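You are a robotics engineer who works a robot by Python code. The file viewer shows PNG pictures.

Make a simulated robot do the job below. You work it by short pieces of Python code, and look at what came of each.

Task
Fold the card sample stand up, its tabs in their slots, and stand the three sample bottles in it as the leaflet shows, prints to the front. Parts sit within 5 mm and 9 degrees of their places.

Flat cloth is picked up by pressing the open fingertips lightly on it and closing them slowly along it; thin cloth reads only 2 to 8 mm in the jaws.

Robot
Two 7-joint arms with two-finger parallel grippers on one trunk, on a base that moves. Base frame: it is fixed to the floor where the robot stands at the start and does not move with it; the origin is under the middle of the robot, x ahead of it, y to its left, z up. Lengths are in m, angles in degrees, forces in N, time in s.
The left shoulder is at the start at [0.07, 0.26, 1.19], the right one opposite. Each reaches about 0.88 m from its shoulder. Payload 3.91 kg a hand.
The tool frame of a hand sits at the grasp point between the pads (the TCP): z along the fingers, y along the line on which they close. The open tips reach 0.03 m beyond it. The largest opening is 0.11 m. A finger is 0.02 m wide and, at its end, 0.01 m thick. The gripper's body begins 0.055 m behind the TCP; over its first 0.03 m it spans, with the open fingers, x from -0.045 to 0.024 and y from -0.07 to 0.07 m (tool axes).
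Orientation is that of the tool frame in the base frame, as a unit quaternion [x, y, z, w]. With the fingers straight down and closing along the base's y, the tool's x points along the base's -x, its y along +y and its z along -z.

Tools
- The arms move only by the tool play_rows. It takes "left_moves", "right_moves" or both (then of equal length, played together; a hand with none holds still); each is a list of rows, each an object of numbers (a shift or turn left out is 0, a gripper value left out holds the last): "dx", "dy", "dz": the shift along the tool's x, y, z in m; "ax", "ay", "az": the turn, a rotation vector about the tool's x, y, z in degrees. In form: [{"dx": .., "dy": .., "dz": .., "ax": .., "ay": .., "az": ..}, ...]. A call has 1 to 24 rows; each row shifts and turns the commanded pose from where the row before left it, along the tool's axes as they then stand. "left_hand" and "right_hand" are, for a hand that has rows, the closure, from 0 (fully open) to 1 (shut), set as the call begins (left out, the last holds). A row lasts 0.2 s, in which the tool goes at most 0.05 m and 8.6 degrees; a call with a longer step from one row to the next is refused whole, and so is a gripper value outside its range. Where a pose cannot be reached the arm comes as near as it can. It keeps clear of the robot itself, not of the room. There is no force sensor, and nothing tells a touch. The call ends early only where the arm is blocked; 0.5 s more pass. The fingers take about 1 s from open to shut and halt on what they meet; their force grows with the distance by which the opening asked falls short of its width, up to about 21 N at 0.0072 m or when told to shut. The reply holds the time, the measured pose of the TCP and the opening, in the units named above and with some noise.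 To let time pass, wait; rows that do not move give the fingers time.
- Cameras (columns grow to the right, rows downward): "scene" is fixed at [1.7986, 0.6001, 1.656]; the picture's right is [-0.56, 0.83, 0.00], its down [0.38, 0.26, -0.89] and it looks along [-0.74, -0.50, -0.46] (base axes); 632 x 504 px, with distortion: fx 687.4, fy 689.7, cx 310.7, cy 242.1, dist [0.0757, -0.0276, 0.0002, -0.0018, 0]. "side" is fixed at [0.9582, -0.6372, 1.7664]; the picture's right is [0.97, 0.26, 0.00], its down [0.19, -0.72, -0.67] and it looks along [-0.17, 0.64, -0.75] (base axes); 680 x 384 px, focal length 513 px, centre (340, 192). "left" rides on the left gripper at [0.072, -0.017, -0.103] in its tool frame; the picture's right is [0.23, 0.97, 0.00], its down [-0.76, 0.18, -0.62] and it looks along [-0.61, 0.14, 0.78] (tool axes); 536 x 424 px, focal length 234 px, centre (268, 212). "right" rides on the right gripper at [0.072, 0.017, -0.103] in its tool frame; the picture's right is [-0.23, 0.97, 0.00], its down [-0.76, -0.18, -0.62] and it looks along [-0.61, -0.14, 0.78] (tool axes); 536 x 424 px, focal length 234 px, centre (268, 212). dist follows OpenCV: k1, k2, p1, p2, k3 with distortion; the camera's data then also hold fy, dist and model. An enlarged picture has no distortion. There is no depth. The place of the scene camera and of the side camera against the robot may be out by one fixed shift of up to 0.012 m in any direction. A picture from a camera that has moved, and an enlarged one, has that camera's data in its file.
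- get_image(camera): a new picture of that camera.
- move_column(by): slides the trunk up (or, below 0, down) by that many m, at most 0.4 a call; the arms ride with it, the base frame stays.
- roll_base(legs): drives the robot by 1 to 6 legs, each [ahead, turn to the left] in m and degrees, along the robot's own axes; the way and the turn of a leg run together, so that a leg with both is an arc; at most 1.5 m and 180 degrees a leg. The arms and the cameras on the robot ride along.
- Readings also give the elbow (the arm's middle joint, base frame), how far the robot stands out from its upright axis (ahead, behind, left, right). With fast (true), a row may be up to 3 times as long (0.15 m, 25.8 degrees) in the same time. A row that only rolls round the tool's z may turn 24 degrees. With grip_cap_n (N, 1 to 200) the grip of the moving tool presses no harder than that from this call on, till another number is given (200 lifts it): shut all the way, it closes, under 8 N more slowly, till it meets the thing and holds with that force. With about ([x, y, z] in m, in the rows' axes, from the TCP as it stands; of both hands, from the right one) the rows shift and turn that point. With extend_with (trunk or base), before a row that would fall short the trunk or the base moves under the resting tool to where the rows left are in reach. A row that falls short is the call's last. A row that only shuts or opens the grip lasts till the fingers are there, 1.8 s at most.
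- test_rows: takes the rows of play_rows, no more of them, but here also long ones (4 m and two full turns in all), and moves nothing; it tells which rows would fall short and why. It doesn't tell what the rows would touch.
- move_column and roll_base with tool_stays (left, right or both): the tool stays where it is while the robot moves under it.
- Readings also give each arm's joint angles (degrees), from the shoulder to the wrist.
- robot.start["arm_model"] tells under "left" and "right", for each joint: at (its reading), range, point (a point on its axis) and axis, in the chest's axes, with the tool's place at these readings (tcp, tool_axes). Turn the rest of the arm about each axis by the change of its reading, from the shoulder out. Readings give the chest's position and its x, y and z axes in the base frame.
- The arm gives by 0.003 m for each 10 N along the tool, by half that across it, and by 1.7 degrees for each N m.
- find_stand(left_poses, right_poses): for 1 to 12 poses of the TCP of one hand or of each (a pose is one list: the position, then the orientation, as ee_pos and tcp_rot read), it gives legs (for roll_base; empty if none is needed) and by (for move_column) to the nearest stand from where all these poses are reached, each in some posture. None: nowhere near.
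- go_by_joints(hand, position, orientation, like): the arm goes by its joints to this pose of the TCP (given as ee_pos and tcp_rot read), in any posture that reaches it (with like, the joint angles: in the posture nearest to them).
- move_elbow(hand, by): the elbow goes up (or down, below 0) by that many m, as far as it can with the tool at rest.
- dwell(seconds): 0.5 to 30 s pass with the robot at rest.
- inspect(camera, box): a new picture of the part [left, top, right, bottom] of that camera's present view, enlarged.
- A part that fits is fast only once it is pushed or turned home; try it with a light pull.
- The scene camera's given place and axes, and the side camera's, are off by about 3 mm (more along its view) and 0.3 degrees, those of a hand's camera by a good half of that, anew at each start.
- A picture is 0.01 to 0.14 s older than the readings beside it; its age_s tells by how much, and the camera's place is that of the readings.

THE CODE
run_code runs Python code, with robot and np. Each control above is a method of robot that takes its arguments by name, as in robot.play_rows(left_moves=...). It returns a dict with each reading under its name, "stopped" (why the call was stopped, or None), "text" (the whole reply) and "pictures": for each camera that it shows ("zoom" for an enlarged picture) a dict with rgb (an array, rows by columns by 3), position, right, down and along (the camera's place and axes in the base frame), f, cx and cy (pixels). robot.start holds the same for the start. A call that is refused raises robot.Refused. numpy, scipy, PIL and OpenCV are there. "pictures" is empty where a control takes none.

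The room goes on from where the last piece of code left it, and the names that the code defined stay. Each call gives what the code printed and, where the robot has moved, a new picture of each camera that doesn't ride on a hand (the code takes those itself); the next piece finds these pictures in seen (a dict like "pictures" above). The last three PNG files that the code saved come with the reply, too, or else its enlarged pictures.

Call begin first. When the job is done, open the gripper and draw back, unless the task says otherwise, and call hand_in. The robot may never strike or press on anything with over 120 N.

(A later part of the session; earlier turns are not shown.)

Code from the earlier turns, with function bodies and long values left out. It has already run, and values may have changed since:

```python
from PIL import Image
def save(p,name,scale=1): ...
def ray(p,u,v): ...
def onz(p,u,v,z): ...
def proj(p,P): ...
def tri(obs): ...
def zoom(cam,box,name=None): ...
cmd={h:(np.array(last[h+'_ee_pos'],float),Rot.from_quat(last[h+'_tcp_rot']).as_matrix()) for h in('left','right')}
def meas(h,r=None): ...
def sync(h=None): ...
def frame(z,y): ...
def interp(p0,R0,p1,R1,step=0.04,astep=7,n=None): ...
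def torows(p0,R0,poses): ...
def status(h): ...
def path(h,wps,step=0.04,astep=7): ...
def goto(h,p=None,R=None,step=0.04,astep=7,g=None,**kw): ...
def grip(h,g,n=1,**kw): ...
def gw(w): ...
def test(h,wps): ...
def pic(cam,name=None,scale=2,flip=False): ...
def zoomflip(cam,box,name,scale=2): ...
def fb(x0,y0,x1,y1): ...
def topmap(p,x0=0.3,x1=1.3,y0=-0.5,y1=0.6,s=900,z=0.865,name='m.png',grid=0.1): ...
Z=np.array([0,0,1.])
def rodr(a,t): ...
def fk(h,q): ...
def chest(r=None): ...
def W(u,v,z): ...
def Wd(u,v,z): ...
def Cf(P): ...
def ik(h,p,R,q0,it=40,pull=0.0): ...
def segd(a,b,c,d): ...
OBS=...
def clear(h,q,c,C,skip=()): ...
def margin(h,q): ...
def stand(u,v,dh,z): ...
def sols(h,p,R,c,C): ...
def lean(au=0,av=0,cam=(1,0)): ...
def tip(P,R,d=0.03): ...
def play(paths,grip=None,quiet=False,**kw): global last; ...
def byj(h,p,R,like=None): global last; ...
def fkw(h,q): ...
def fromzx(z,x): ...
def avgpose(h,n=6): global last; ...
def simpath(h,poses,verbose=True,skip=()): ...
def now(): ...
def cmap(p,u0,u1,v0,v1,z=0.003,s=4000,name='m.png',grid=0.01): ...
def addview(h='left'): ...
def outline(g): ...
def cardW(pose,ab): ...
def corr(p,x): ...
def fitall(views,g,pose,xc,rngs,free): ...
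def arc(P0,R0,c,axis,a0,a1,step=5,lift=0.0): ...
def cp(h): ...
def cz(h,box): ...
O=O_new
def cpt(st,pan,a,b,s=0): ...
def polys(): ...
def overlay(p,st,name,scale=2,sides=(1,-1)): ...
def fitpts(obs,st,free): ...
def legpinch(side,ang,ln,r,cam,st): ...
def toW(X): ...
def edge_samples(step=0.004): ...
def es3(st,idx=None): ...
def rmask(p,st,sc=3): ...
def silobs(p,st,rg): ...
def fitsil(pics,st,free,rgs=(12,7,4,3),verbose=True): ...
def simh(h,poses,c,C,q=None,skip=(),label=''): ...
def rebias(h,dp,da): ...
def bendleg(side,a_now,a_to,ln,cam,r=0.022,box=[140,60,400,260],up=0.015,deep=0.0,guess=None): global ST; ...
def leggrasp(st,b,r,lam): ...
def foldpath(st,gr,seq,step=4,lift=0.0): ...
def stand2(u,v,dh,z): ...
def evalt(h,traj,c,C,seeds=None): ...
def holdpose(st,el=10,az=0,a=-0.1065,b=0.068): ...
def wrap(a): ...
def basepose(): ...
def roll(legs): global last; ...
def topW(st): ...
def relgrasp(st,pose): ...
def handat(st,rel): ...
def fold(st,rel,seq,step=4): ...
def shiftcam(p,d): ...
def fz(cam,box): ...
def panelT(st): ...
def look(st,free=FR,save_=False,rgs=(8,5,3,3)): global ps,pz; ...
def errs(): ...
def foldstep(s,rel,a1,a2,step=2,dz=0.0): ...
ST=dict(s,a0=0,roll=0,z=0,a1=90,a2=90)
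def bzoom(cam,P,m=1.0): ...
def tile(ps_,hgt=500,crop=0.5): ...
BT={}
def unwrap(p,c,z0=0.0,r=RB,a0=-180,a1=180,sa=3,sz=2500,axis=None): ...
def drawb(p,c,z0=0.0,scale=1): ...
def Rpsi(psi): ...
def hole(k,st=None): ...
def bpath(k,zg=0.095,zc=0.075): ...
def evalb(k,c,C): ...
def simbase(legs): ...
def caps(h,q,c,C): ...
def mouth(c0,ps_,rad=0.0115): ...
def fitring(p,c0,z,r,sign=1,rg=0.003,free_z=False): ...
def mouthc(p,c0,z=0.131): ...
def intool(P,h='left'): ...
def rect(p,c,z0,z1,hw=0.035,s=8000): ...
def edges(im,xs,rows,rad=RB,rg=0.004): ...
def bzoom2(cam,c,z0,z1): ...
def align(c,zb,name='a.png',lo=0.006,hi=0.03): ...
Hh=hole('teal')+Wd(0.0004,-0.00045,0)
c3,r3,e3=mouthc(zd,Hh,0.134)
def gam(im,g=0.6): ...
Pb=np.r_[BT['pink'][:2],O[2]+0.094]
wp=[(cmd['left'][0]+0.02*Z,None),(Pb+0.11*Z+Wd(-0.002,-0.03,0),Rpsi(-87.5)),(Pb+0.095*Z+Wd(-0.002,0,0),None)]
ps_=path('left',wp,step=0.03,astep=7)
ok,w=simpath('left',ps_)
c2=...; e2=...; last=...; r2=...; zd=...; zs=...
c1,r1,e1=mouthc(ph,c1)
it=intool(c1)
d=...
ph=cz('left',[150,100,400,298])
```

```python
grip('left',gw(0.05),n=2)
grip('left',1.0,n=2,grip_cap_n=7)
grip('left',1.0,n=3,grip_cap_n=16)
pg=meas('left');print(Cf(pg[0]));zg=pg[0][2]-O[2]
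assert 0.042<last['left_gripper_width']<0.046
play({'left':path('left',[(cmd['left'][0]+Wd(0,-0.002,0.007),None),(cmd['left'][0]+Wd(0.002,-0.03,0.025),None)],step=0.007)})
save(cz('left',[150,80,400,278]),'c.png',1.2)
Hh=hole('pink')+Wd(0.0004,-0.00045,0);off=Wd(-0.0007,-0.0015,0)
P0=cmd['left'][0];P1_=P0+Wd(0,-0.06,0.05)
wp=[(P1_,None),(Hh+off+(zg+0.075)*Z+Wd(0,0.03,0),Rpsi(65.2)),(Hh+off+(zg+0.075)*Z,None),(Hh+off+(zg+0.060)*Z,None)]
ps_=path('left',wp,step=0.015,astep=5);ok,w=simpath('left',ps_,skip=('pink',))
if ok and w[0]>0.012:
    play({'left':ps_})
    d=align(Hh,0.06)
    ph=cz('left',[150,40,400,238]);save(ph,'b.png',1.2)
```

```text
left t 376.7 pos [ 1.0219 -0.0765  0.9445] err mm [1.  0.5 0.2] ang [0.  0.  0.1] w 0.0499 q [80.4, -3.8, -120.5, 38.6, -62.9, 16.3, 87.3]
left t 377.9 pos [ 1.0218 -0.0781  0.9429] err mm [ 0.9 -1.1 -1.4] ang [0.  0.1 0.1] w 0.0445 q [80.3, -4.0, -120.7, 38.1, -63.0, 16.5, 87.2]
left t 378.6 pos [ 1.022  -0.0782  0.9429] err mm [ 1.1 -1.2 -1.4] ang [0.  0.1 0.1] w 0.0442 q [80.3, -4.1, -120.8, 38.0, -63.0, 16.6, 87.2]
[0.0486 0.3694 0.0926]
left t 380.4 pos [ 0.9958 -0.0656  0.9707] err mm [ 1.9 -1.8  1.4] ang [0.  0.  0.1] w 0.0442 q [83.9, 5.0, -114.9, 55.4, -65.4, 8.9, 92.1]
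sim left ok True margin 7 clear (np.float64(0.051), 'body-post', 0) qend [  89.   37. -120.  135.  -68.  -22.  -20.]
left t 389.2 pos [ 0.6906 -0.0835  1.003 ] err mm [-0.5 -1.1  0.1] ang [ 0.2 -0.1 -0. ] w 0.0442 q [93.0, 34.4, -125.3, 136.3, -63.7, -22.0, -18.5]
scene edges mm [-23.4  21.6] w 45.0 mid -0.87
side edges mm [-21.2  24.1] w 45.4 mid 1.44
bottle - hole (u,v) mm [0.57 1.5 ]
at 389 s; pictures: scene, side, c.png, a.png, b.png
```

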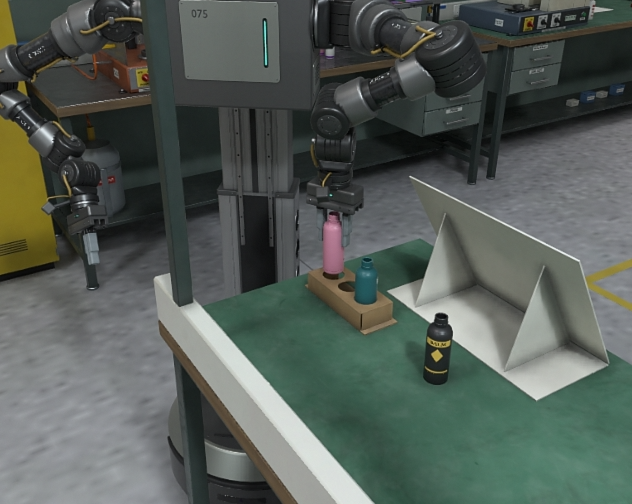

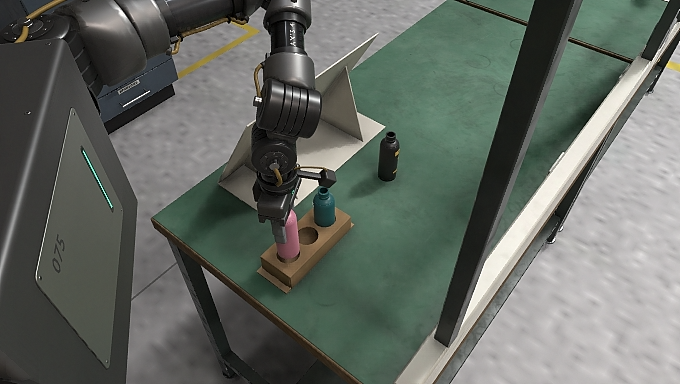

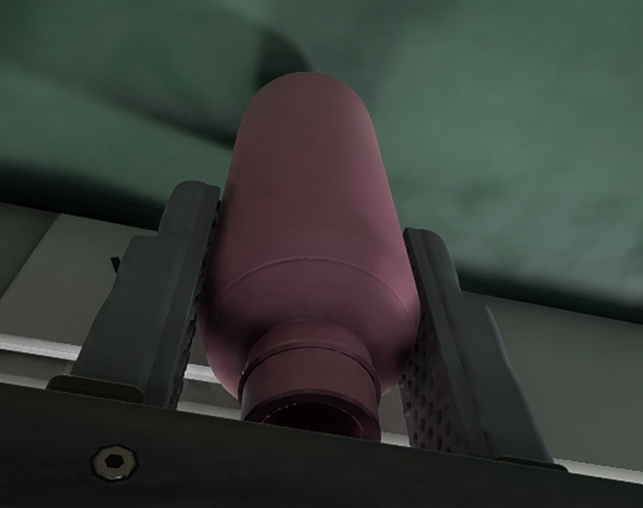

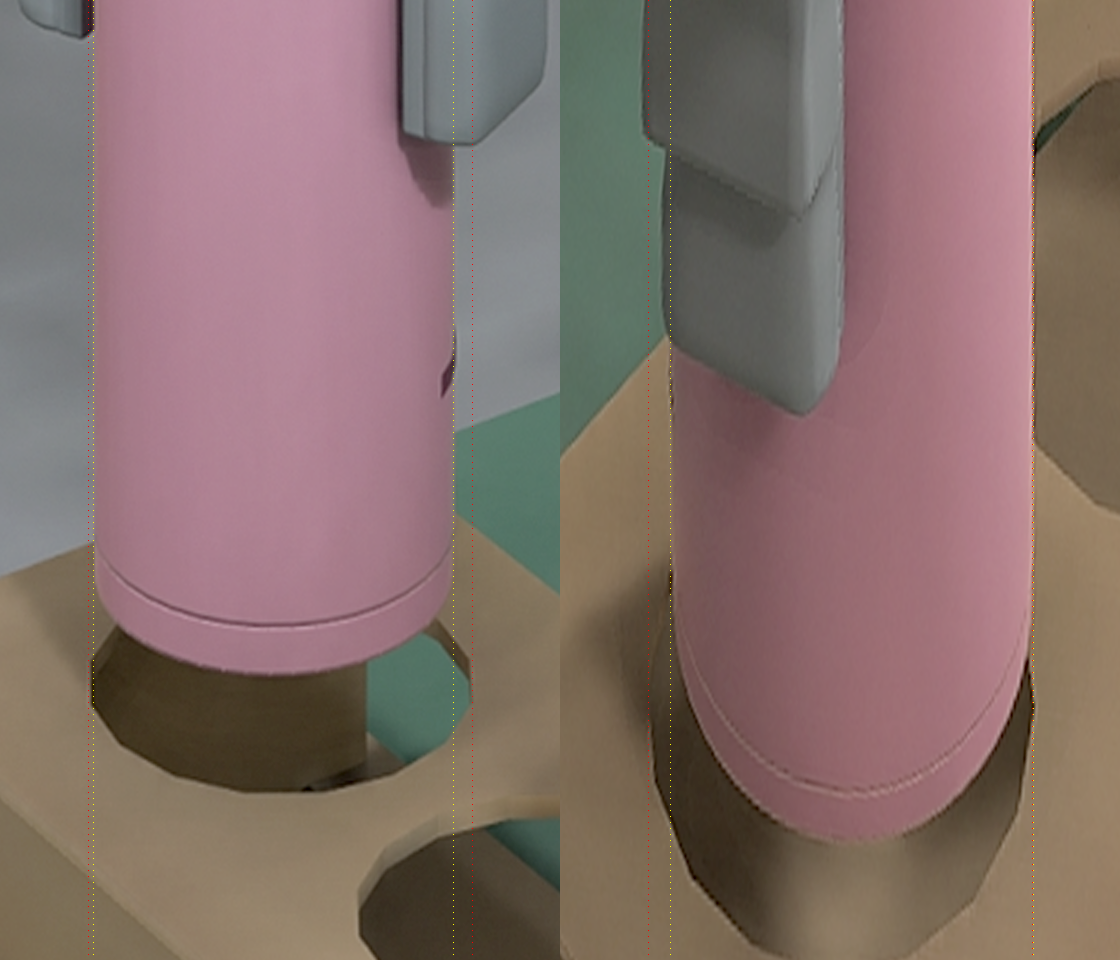

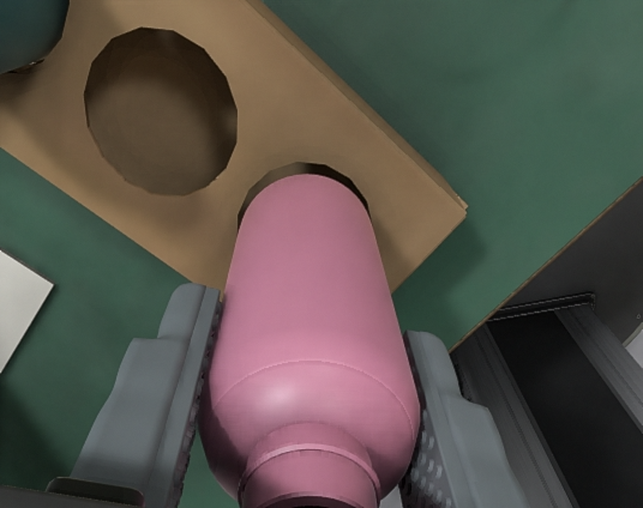

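```python
Hh=Hh+Wd(0.0002,0.0001,0)
goto('left',cmd['left'][0]+Wd(-0.0003,-0.0014,-0.009),step=0.004)
d=align(Hh,0.051)
```

```text
left t 390.1 pos [ 0.6897 -0.0839  0.9945] err mm [ 0.1 -1.7  0.6] ang [ 0.2 -0.1 -0. ] w 0.0442 q [91.5, 34.5, -125.6, 135.4, -63.3, -23.2, -19.4]
scene edges mm [-22.   23.1] w 45.1 mid 0.56
side edges mm [-22.9  22.5] w 45.4 mid -0.19
bottle - hole (u,v) mm [ 0.23 -0.53]
at 390 s; pictures: scene, side, a.png
```

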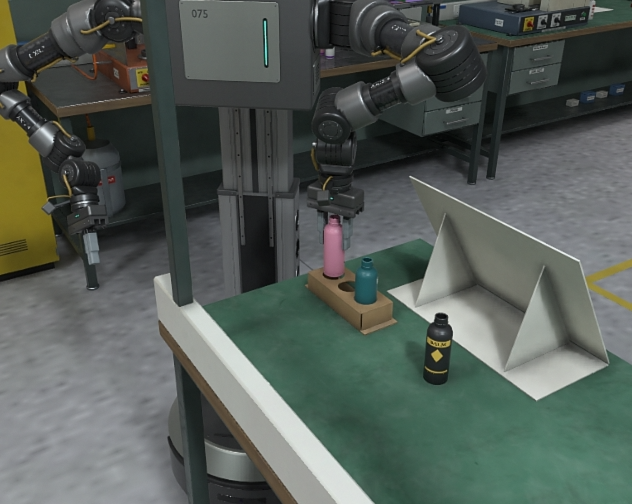

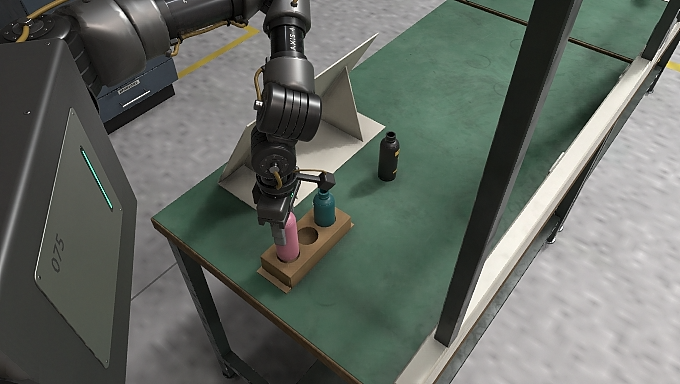

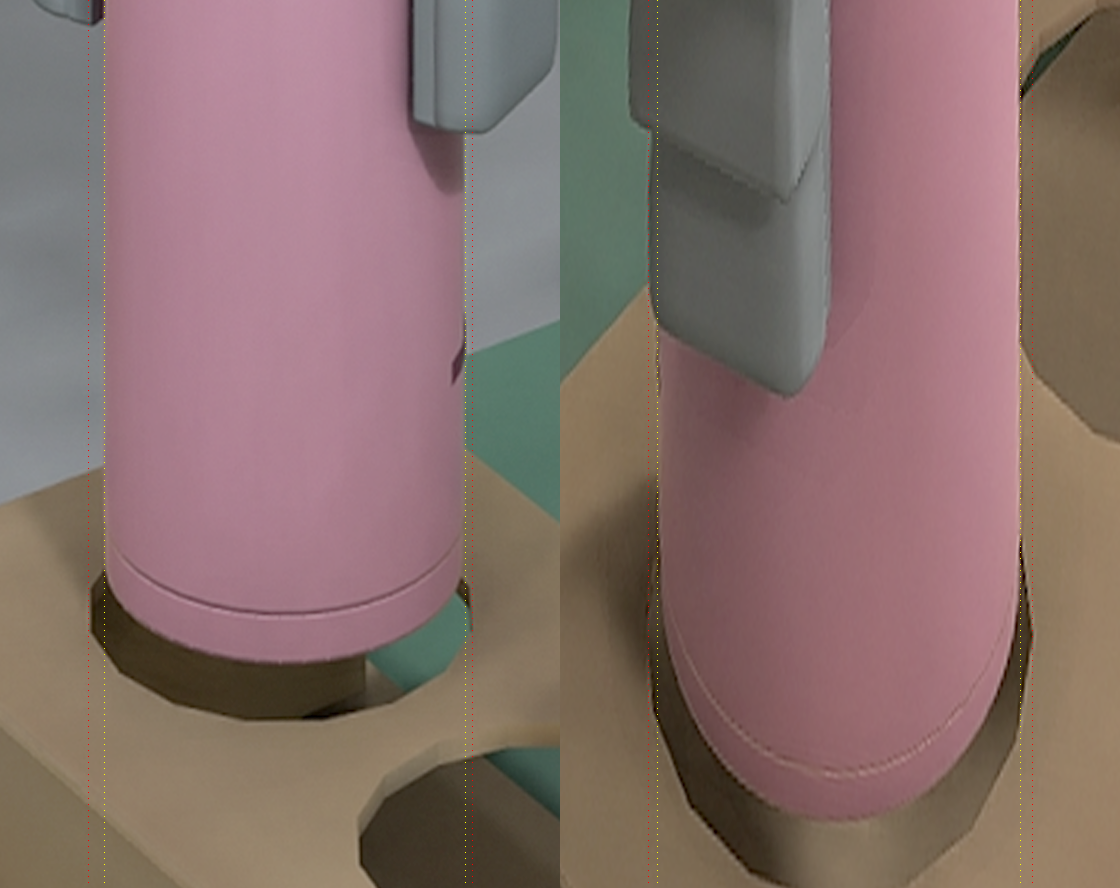

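```python
goto('left',cmd['left'][0]+Wd(-0.0001,0.0003,-0.018),step=0.003)
d=align(Hh,0.033,lo=0.02,hi=0.035)
s=look(ST)
```

```text
left t 391.8 pos [ 0.6906 -0.0831  0.9772] err mm [ 0.7 -0.7  1.3] ang [ 0.2 -0.1 -0. ] w 0.0442 q [88.6, 34.5, -125.8, 133.1, -62.4, -25.2, -21.8]
scene edges mm [-22.1  22.9] w 45.0 mid 0.38
side edges mm [-22.5  22.5] w 45.0 mid 0.0
bottle - hole (u,v) mm [ 0.26 -0.28]
{'u': -21.4, 'v': 23.5, 'yaw': 1.1, 'a1': 90.3, 'a2': 90.0, 'an': 90, 'af': 89.6, 'z': 0.5, 'a0': 0.2, 'roll': -0.3}
at 392 s; pictures: scene, side, a.png
```

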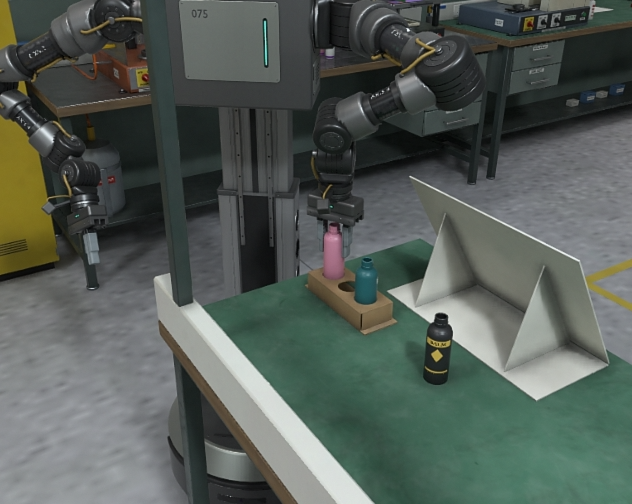

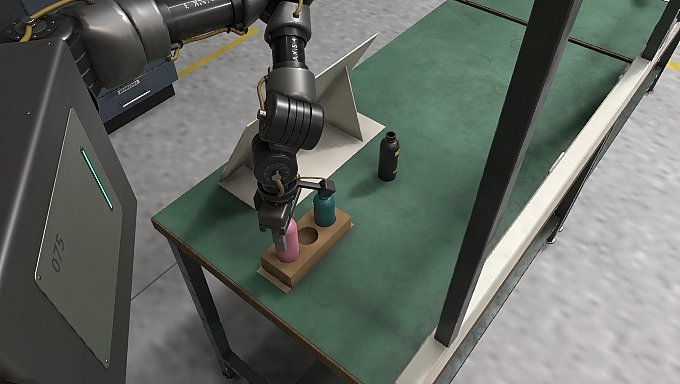

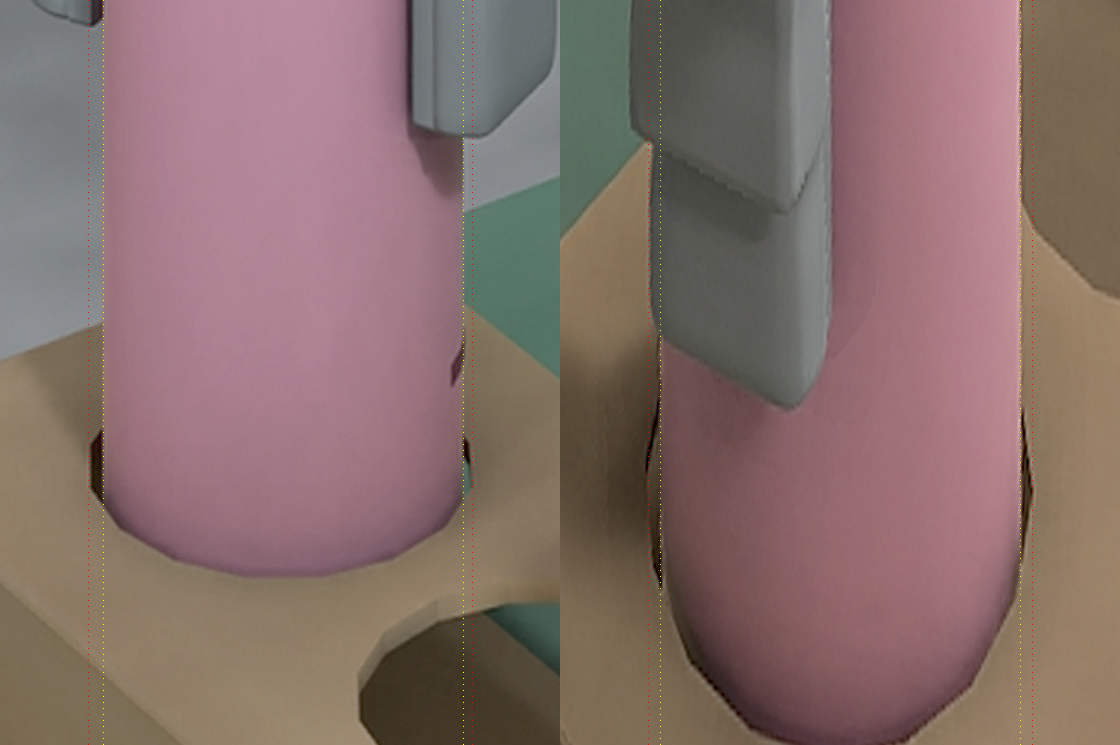

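```python
dz=(O[2]+zg+0.003)-meas('left')[0][2]
goto('left',cmd['left'][0]+Wd(-0.0002,0.0002,dz+0.002),step=0.004)
dz=(O[2]+zg+0.003)-meas('left')[0][2];print(dz)
goto('left',cmd['left'][0]+Wd(0,0,dz),step=0.0015)
d=align(Hh,0.003,lo=0.047,hi=0.055,name='c.png')
grip('left',gw(0.052),n=3)
grip('left',gw(0.066),n=2)
goto('left',cmd['left'][0]+0.10*Z,step=0.015)
zs=bzoom('scene',Hh[:2]);c2,r2,e2=mouthc(zs,Hh,0.134);print('scene',Cf(c2),r2,e2)
zd=bzoom('side',Hh[:2]);c3,r3,e3=mouthc(zd,Hh,0.134);print('side',Cf(c3),r3,e3,'hole',Cf(Hh))
Image.fromarray(gam(np.vstack([unwrap(zs,c2,0.003),unwrap(zd,c3,0.003)]))).save('b.png')
OBS['pink']=(np.r_[Hh[:2],O[2]+0.02],np.r_[Hh[:2],O[2]+0.115],0.0225)
s=look(ST)
```

```text
left t 393.7 pos [ 0.6899 -0.0837  0.9479] err mm [-0.1 -1.1  1.3] ang [ 0.1 -0.1 -0. ] w 0.0442 q [84.1, 34.6, -126.0, 128.7, -60.3, -27.7, -26.2]
-0.0020000000000000018
left t 394.3 pos [ 0.6901 -0.0837  0.9479] err mm [ 0.1 -1.1  3.3] ang [ 0.2  0.  -0. ] w 0.0442 q [84.1, 34.6, -126.0, 128.6, -60.3, -27.6, -26.3]
scene edges mm [-22.2  23. ] w 45.3 mid 0.38
side edges mm [-23.5  22.5] w 46.0 mid -0.5
bottle - hole (u,v) mm [-0.15 -0.57]
left t 395.5 pos [ 0.6908 -0.0822  0.9438] err mm [ 0.8  0.4 -0.8] ang [ 0.2  0.  -0. ] w 0.0523 q [83.8, 34.6, -126.0, 128.4, -60.2, -27.8, -26.5]
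left t 396.5 pos [ 0.6899 -0.0819  0.9445] err mm [-0.1  0.7 -0.1] ang [ 0.2  0.  -0. ] w 0.0662 q [83.8, 34.7, -126.0, 128.4, -60.2, -27.8, -26.7]
left t 398.3 pos [ 0.6894 -0.0837  1.0446] err mm [-0.6 -1.1  0. ] ang [ 0.2 -0.1 -0. ] w 0.0662 q [98.0, 35.1, -122.8, 140.8, -66.4, -17.1, -14.3]
scene [-0.0805  0.0651  0.134 ] 0.00820465143825206 0.14546524200656463
side [-0.0792  0.0664  0.134 ] 0.008158207886191381 0.0918475825572175 hole [-0.0798  0.0663  0.    ]
{'u': -21.4, 'v': 23.5, 'yaw': 1.1, 'a1': 90.4, 'a2': 90.0, 'an': 90, 'af': 89.6, 'z': 0.5, 'a0': 0.2, 'roll': -0.3}
at 398 s; pictures: scene, side, c.png, b.png
```

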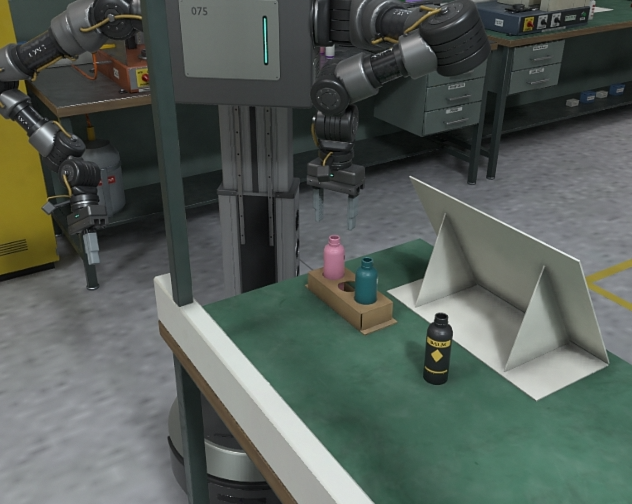

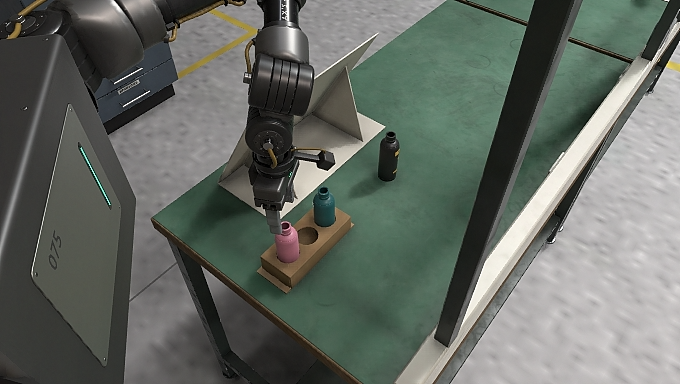

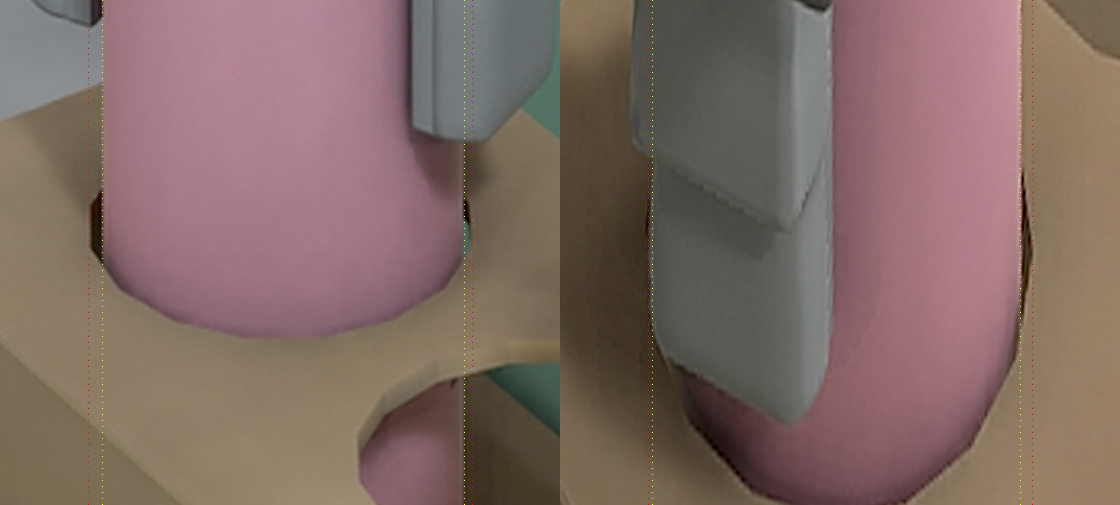

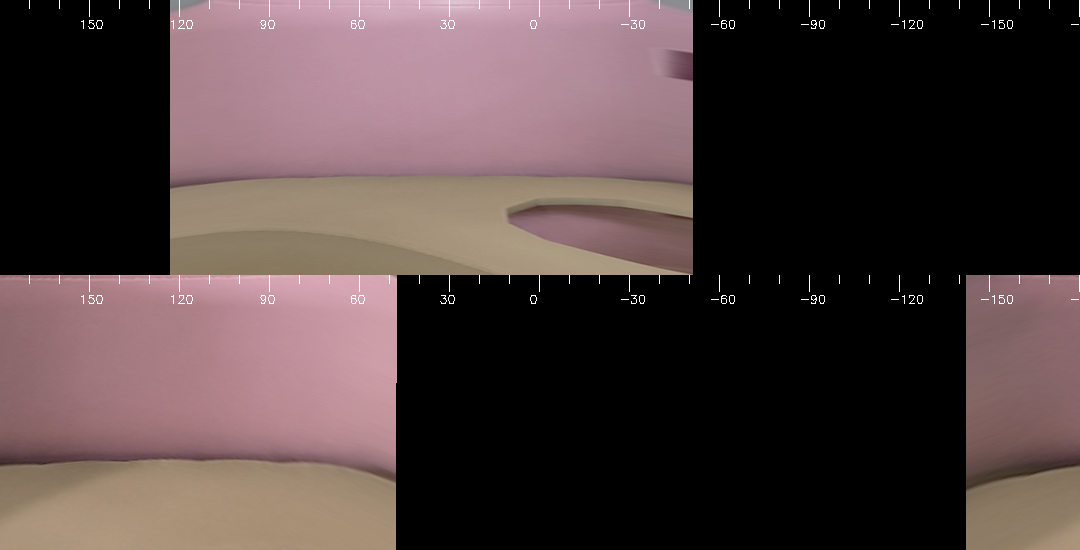

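```python
zs=bzoom('scene',BT['black'][:2]);c2,r2,e2=mouthc(zs,BT['black']);print('scene',Cf(c2),r2,e2)
zd=bzoom('side',BT['black'][:2]);c3,r3,e3=mouthc(zd,BT['black']);print('side',Cf(c3),r3,e3,Cf(BT['black']))
Image.fromarray(gam(np.vstack([unwrap(zs,BT['black']),unwrap(zd,BT['black'])]))).save('b.png')
Pk=np.r_[BT['black'][:2],O[2]+0.094]
for a in (110,120,130):
    wp=[(W(-0.02,0.10,0.21),None),(W(0.15,0.13,0.21),Rpsi((a+65)/2)),(Pk+0.10*Z,Rpsi(a))]
    simpath('left',path('left',wp))
    Hh=hole('black')
    wp2=[(Pk,None),(Pk+0.08*Z,None),(W(0.15,0.16,0.175),Rpsi(a-60)),(W(0.0,0.16,0.175),Rpsi(a-138)),(Hh+0.17*Z,None),(Hh+0.097*Z,None)]
    simpath('left',path('left',wp+wp2),skip=('black',))
```

```text
scene [0.2623 0.0809 0.131 ] 0.009655731265955744 0.23922883034030112
side [0.2625 0.0808 0.131 ] 0.00797890983412049 0.11345509126931586 [0.2625 0.0811 0.1308]
sim left ok True margin 10 clear (np.float64(0.033), 'finger-1-black', 9) qend [  97.   38. -127.   61.  -63.   20. -133.]
sim left ok True margin 10 clear (np.float64(0.017), 'finger-1-pink', 41) qend [  79.   44. -114.  119.  -66.  -22.   51.]
sim left ok True margin 10 clear (np.float64(0.035), 'finger-1-black', 9) qend [  97.   38. -129.   61.  -62.   21. -142.]
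sim left ok True margin 10 clear (np.float64(0.02), 'body-pink', 41) qend [  79.   44. -114.  119.  -66.  -22.   41.]
sim left ok True margin 10 clear (np.float64(0.036), 'finger-1-black', 10) qend [  97.   37. -130.   62.  -61.   21. -152.]
sim left ok True margin 10 clear (np.float64(0.021), 'body-pink', 42) qend [  79.   44. -114.  119.  -66.  -22.   31.]
at 398 s; pictures: b.png
```

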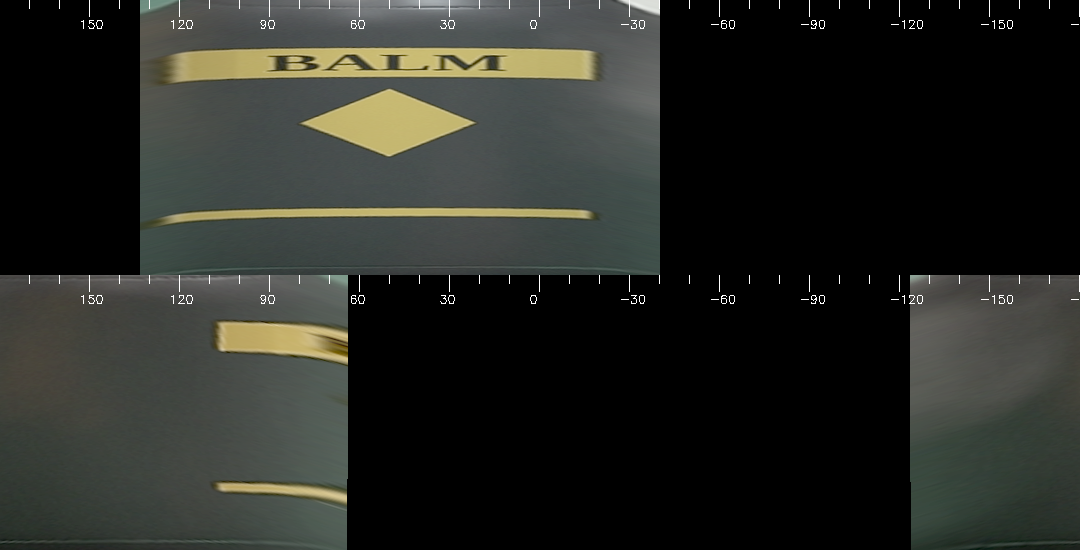

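```python
dd=list(unwrap.__defaults__);dd[1]=0.0225;unwrap.__defaults__=tuple(dd)
a=125
wp=[(cmd['left'][0]+0.012*Z+Wd(0.01,0.01,0),None),(W(-0.02,0.11,0.21),None),(W(0.15,0.13,0.21),Rpsi((a+65)/2)),(Pk+0.10*Z,Rpsi(a))]
ps_=path('left',wp,step=0.03);ok,w=simpath('left',ps_)
if ok and w[0]>0.02:
    play({'left':ps_},grip={'left':gw(0.068)})
    last=robot.dwell(seconds=1.5)
    ph=bzoom('left',BT['black'][:2],2.0);c1,r1,e1=mouthc(ph,BT['black']);print('hand',Cf(c1),r1,e1,intool(c1))
    save(drawb(ph,c1),'a.png',1.5)
    zs=bzoom('scene',BT['black'][:2])
    Image.fromarray(gam(np.vstack([unwrap(zs,BT['black']),unwrap(ph,c1)]))).save('b.png')
```

```text
sim left ok True margin 5 clear (np.float64(0.035), 'finger-1-black', 13) qend [  97.   38. -129.   61.  -62.   21. -147.]
left t 401.9 pos [0.8354 0.2273 1.0457] err mm [-0.9 -1.8  1.4] ang [-0.1 -0.2 -0.1] w 0.0682 q [95.8, 38.1, -126.3, 61.2, -62.5, 19.4, -148.0]
hand [0.2613 0.0813 0.131 ] 0.008353451191555252 0.04176262443781867 [-0.0015  0.0008  0.063 ]
at 403 s; pictures: scene, side, a.png, b.png
```

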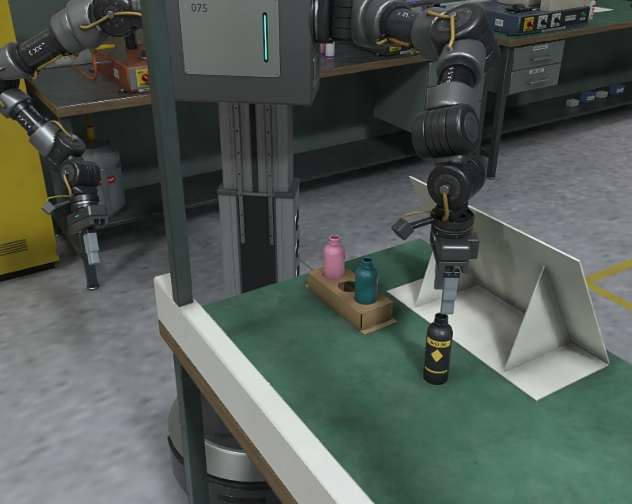

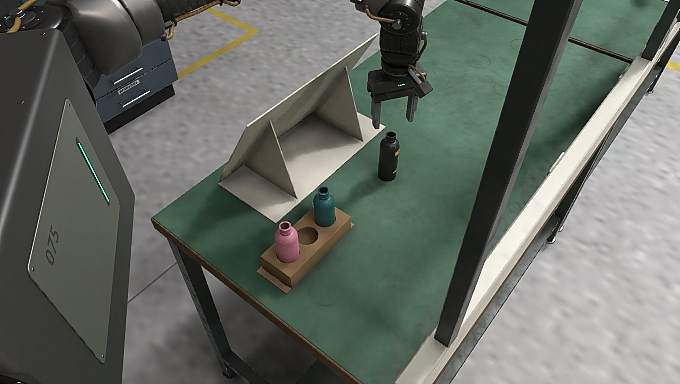

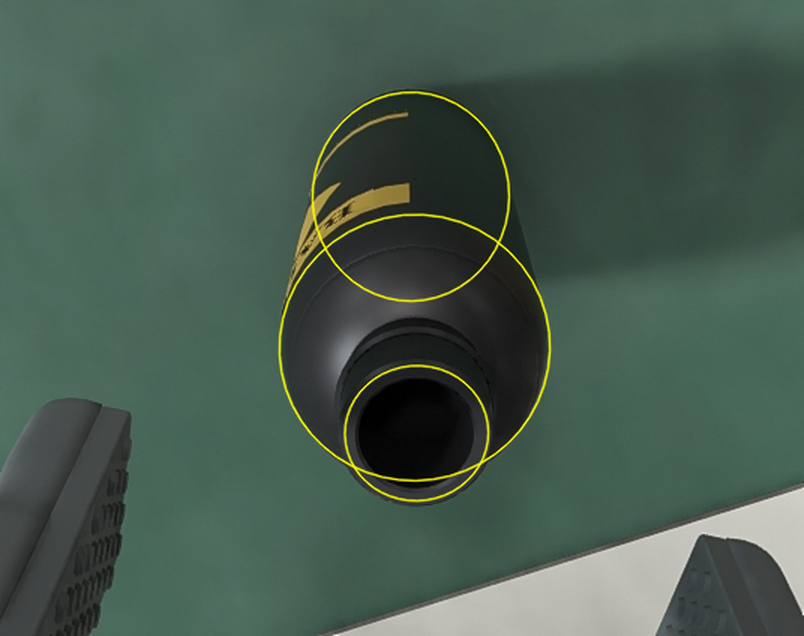

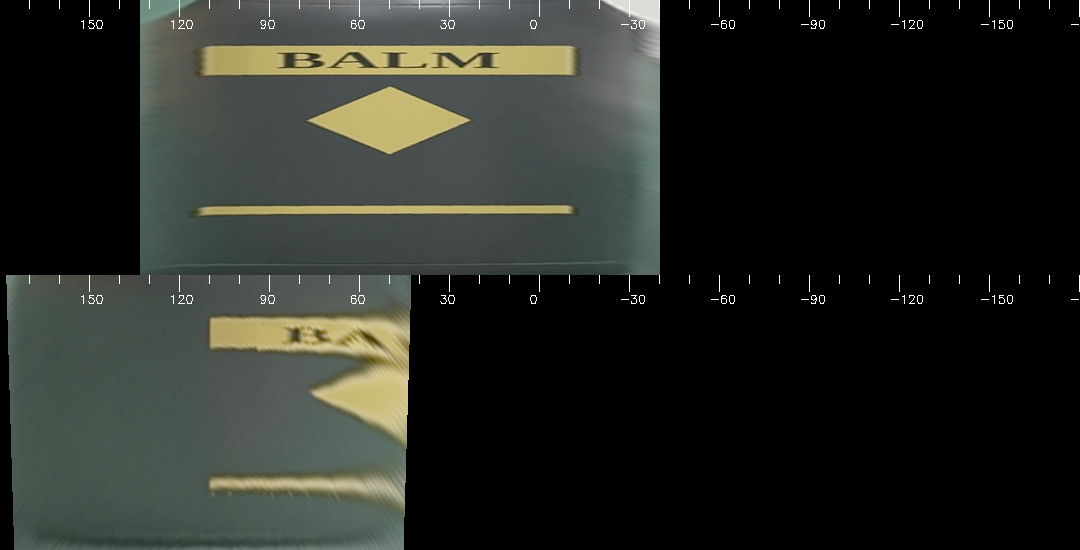

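```python
d=c1-meas('left')[0];d[2]=0
goto('left',cmd['left'][0]+d*0.5-0.045*Z,step=0.012)
ph=cz('left',[170,90,370,248]);c1,r1,e1=mouthc(ph,c1);it=intool(c1);print(Cf(c1),r1,e1,it)
if abs(it[0])<0.004 and abs(it[1])<0.004 and abs(r1-0.0084)<0.0005:
    d=c1-meas('left')[0];d[2]=0
    P=cmd['left'][0]+d*0.7;P[2]=O[2]+0.094
    goto('left',P,step=0.012)
    print(intool(c1))
ph=cz('left',[150,100,400,298]);save(drawb(ph,c1),'a.png',1.5)
save(fz('scene',[370,240,510,400]),'b.png',1.2)
```

```text
left t 404.7 pos [0.8352 0.2296 1.0011] err mm [-0.5  0.2  1.8] ang [-0.1 -0.2 -0.1] w 0.0682 q [90.3, 36.5, -126.5, 57.0, -58.2, 19.2, -148.4]
[0.2614 0.0809 0.131 ] 0.008407260979462376 0.055102757558296606 [0.0014 0.0005 0.0198]
left t 406.3 pos [0.8367 0.2284 0.9457] err mm [0.8 0.1 1.4] ang [-0.1 -0.2 -0.1] w 0.0682 q [83.1, 33.2, -127.2, 49.5, -53.0, 20.5, -149.3]
[-0.0002  0.001  -0.0356]
at 406 s; pictures: scene, side, a.png, b.png
```

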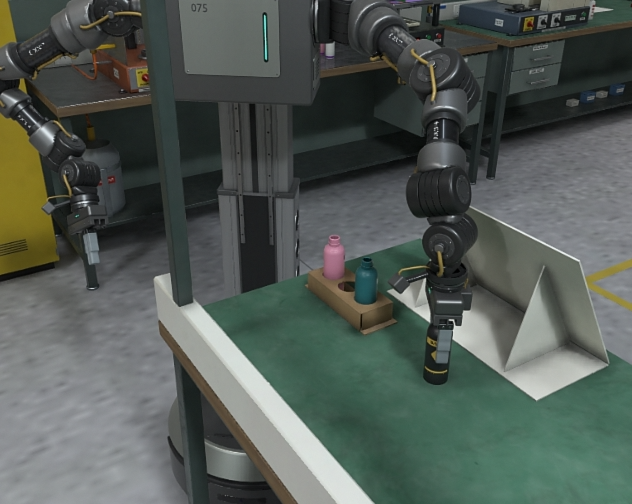

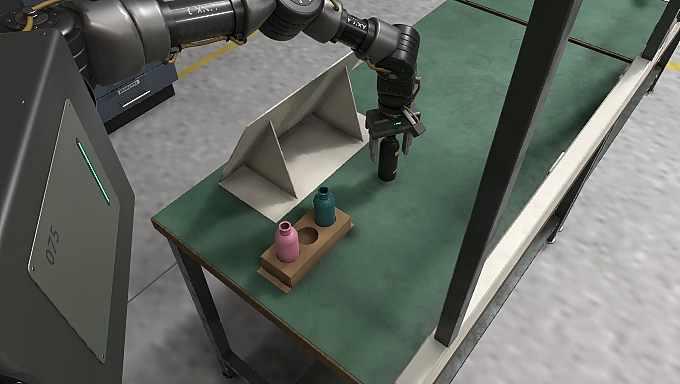

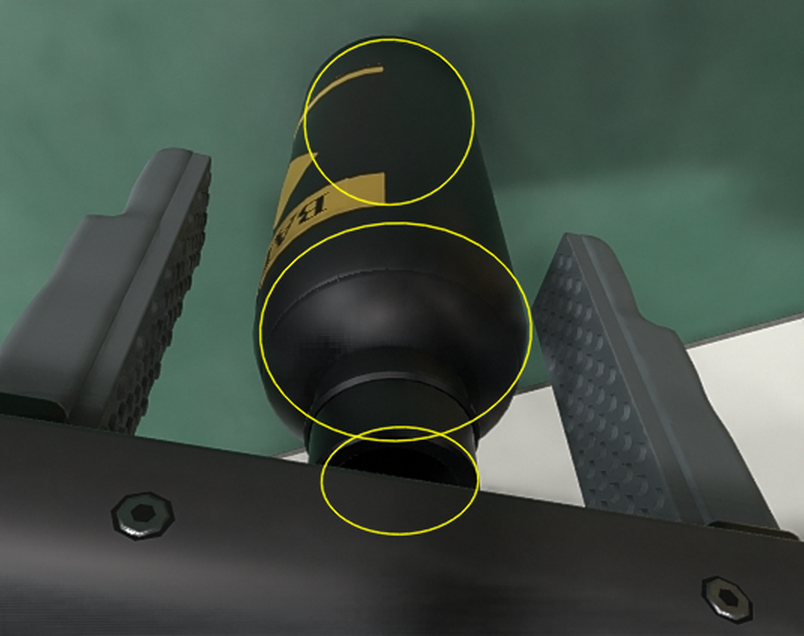

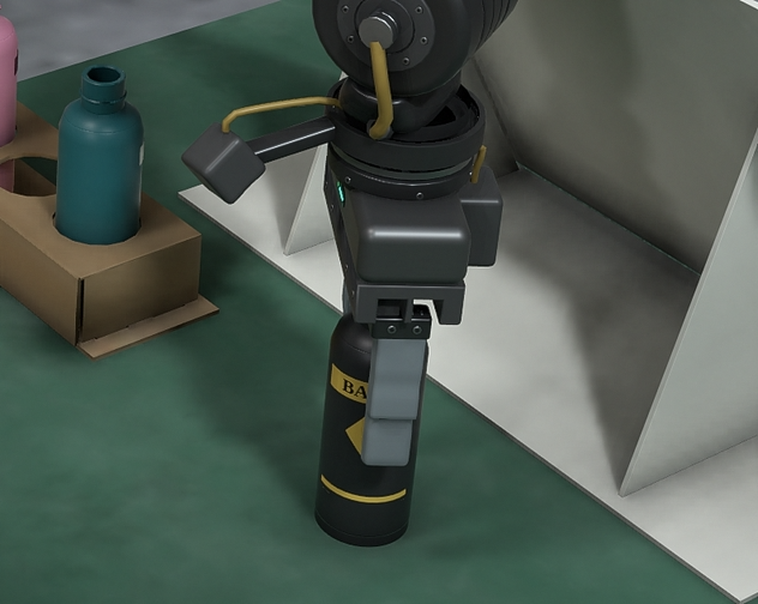

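```python
grip('left',gw(0.05),n=2)
grip('left',1.0,n=2,grip_cap_n=7)
grip('left',1.0,n=3,grip_cap_n=16)
pg=meas('left');print(Cf(pg[0]));zg=pg[0][2]-O[2]
assert 0.042<last['left_gripper_width']<0.046
goto('left',cmd['left'][0]+0.02*Z,step=0.007)
Hh=hole('black')+Wd(0.0005,-0.0004,0);off=Wd(-0.0007,-0.002,0)
P0=cmd['left'][0]
wp=[(P0+0.05*Z+Wd(-0.01,0.02,0),None),(W(0.14,0.16,zg+0.12),Rpsi(60)),(W(-0.015,0.15,zg+0.145),Rpsi(-13.8)),(Hh+off+(zg+0.145)*Z,None),(Hh+off+(zg+0.115)*Z,None)]
ps_=path('left',wp,step=0.015,astep=5);ok,w=simpath('left',ps_,skip=('black',))
if ok and w[0]>0.012:
    play({'left':ps_})
    d=align(Hh,0.115,lo=0.025,hi=0.045)
    ph=cz('left',[150,40,400,238]);save(ph,'b.png',1.2)
```

```text
left t 407.4 pos [0.8371 0.2285 0.9455] err mm [1.2 0.2 1.2] ang [-0.1 -0.2 -0.1] w 0.05 q [83.1, 33.2, -127.2, 49.3, -53.0, 20.5, -149.3]
left t 408.8 pos [0.837  0.2282 0.9454] err mm [ 1.1 -0.1  1.1] ang [-0.1 -0.2 -0.1] w 0.0441 q [83.1, 33.2, -127.2, 49.4, -53.0, 20.5, -149.2]
left t 409.5 pos [0.8371 0.2282 0.9454] err mm [ 1.2 -0.1  1.1] ang [-0.1 -0.2 -0.1] w 0.0436 q [83.0, 33.1, -127.2, 49.4, -53.0, 20.5, -149.2]
[0.2621 0.0822 0.0951]
left t 410.5 pos [0.8353 0.2279 0.9655] err mm [-0.6 -0.4  1.2] ang [-0.1 -0.2 -0.1] w 0.0436 q [85.8, 34.6, -126.9, 52.5, -54.8, 19.8, -148.9]
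sim left ok True margin 9 clear (np.float64(0.057), 'body-lecttop', 39) qend [  98.   44. -117.  132.  -70.  -10.   49.]
left t 419.4 pos [ 0.7141 -0.0272  1.0599] err mm [ 0.3  1.5 -0.5] ang [ 0.2 -0.1 -0.1] w 0.0436 q [97.0, 44.8, -116.1, 131.9, -70.8, -10.3, 48.7]
scene edges mm [-20.6  24. ] w 44.6 mid 1.69
side edges mm [-22.5  22.6] w 45.1 mid 0.06
bottle - hole (u,v) mm [ 1.29 -1.14]
at 419 s; pictures: scene, side, a.png, b.png
```

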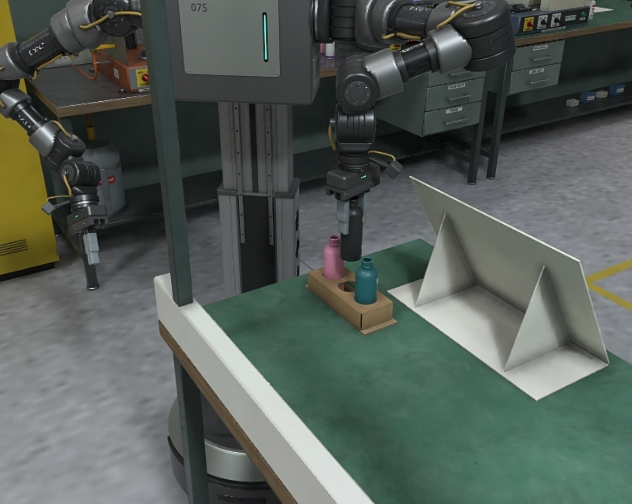

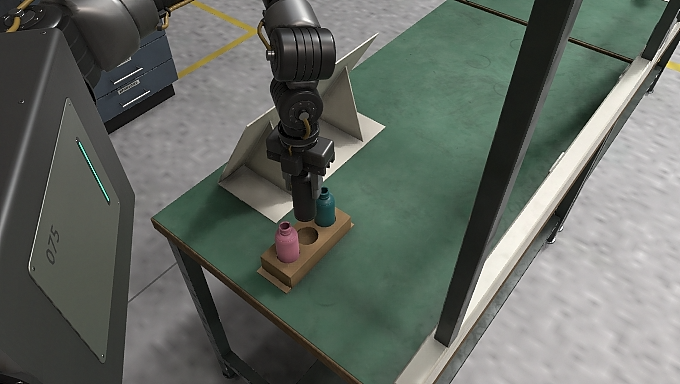

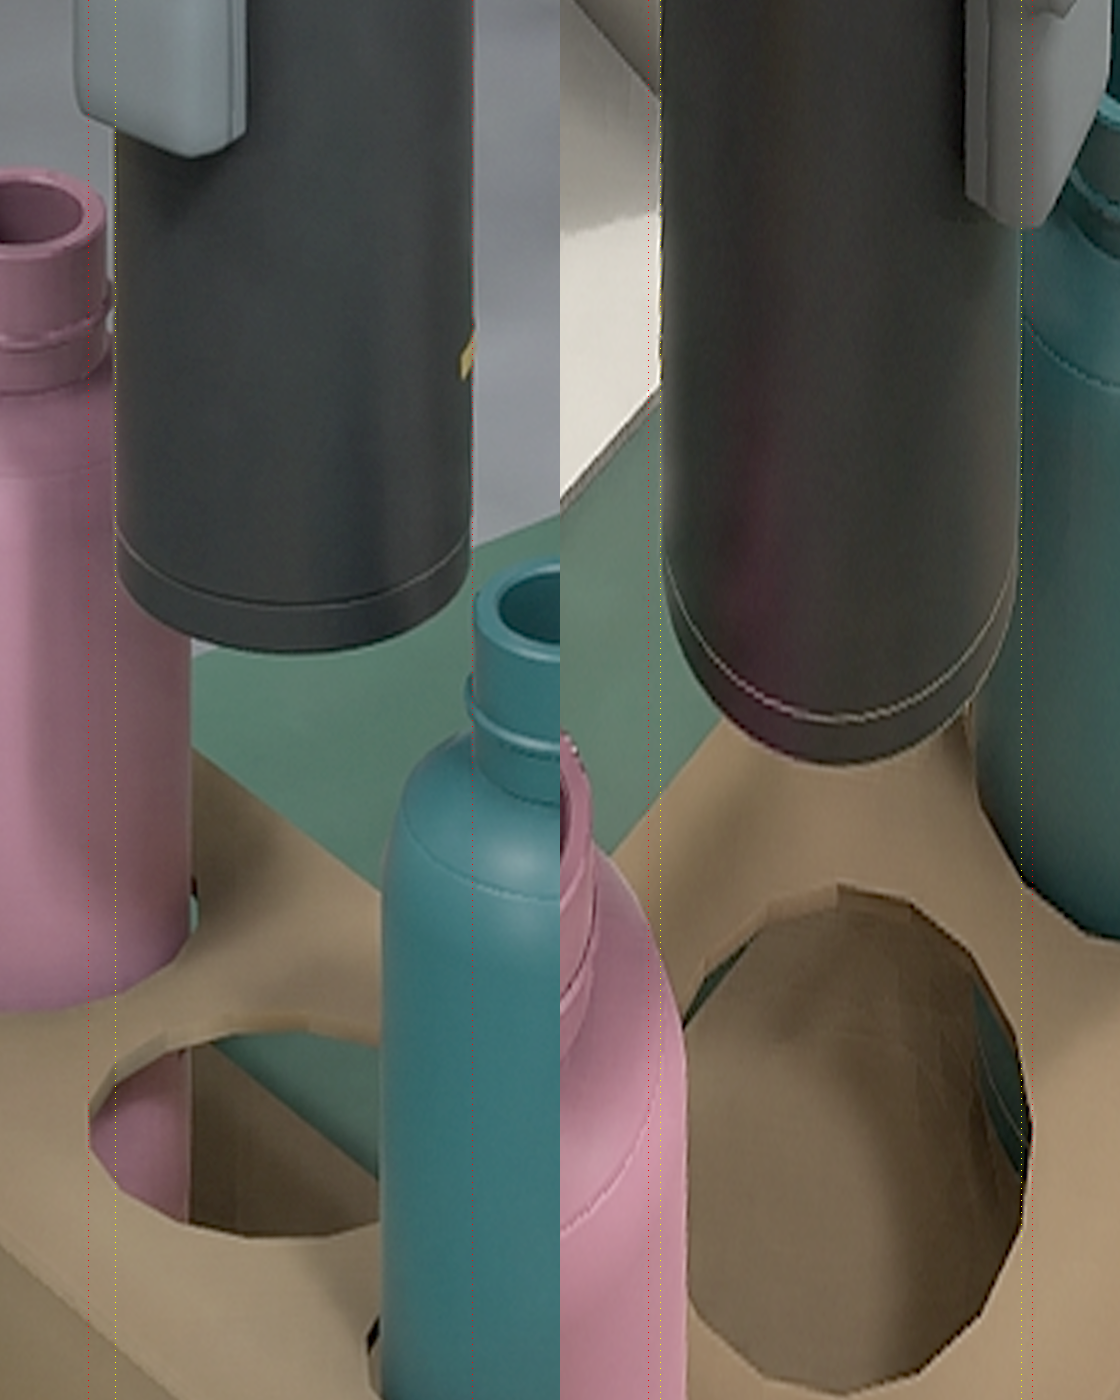

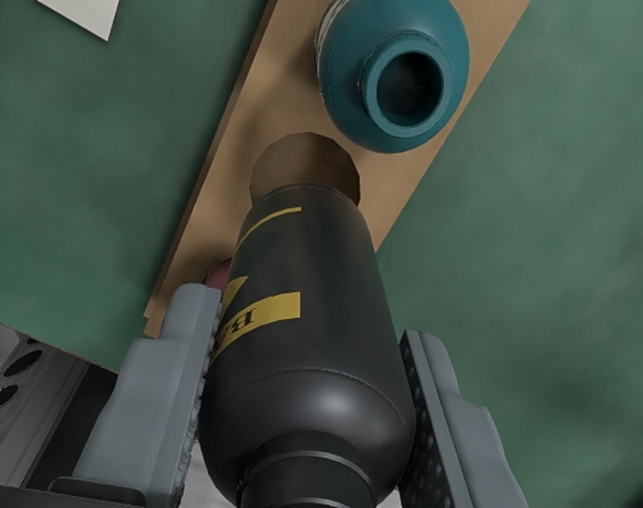

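```python
goto('left',cmd['left'][0]+Wd(-0.0012,0.0011,-0.057),step=0.007)
d=align(Hh,0.058,lo=0.03,hi=0.055)
ph=cz('left',[170,40,370,198]);save(ph,'b.png',1.2)
```

```text
left t 421.6 pos [ 0.7154 -0.0301  1.0034] err mm [1.  0.2 0. ] ang [ 0.2 -0.1 -0.1] w 0.0436 q [88.4, 43.6, -117.3, 126.0, -67.1, -17.5, 43.6]
scene edges mm [-22.9  22.1] w 45.0 mid -0.37
side edges mm [-23.2  21.9] w 45.1 mid -0.69
bottle - hole (u,v) mm [-0.83 -0.16]
at 422 s; pictures: scene, side, a.png, b.png
```

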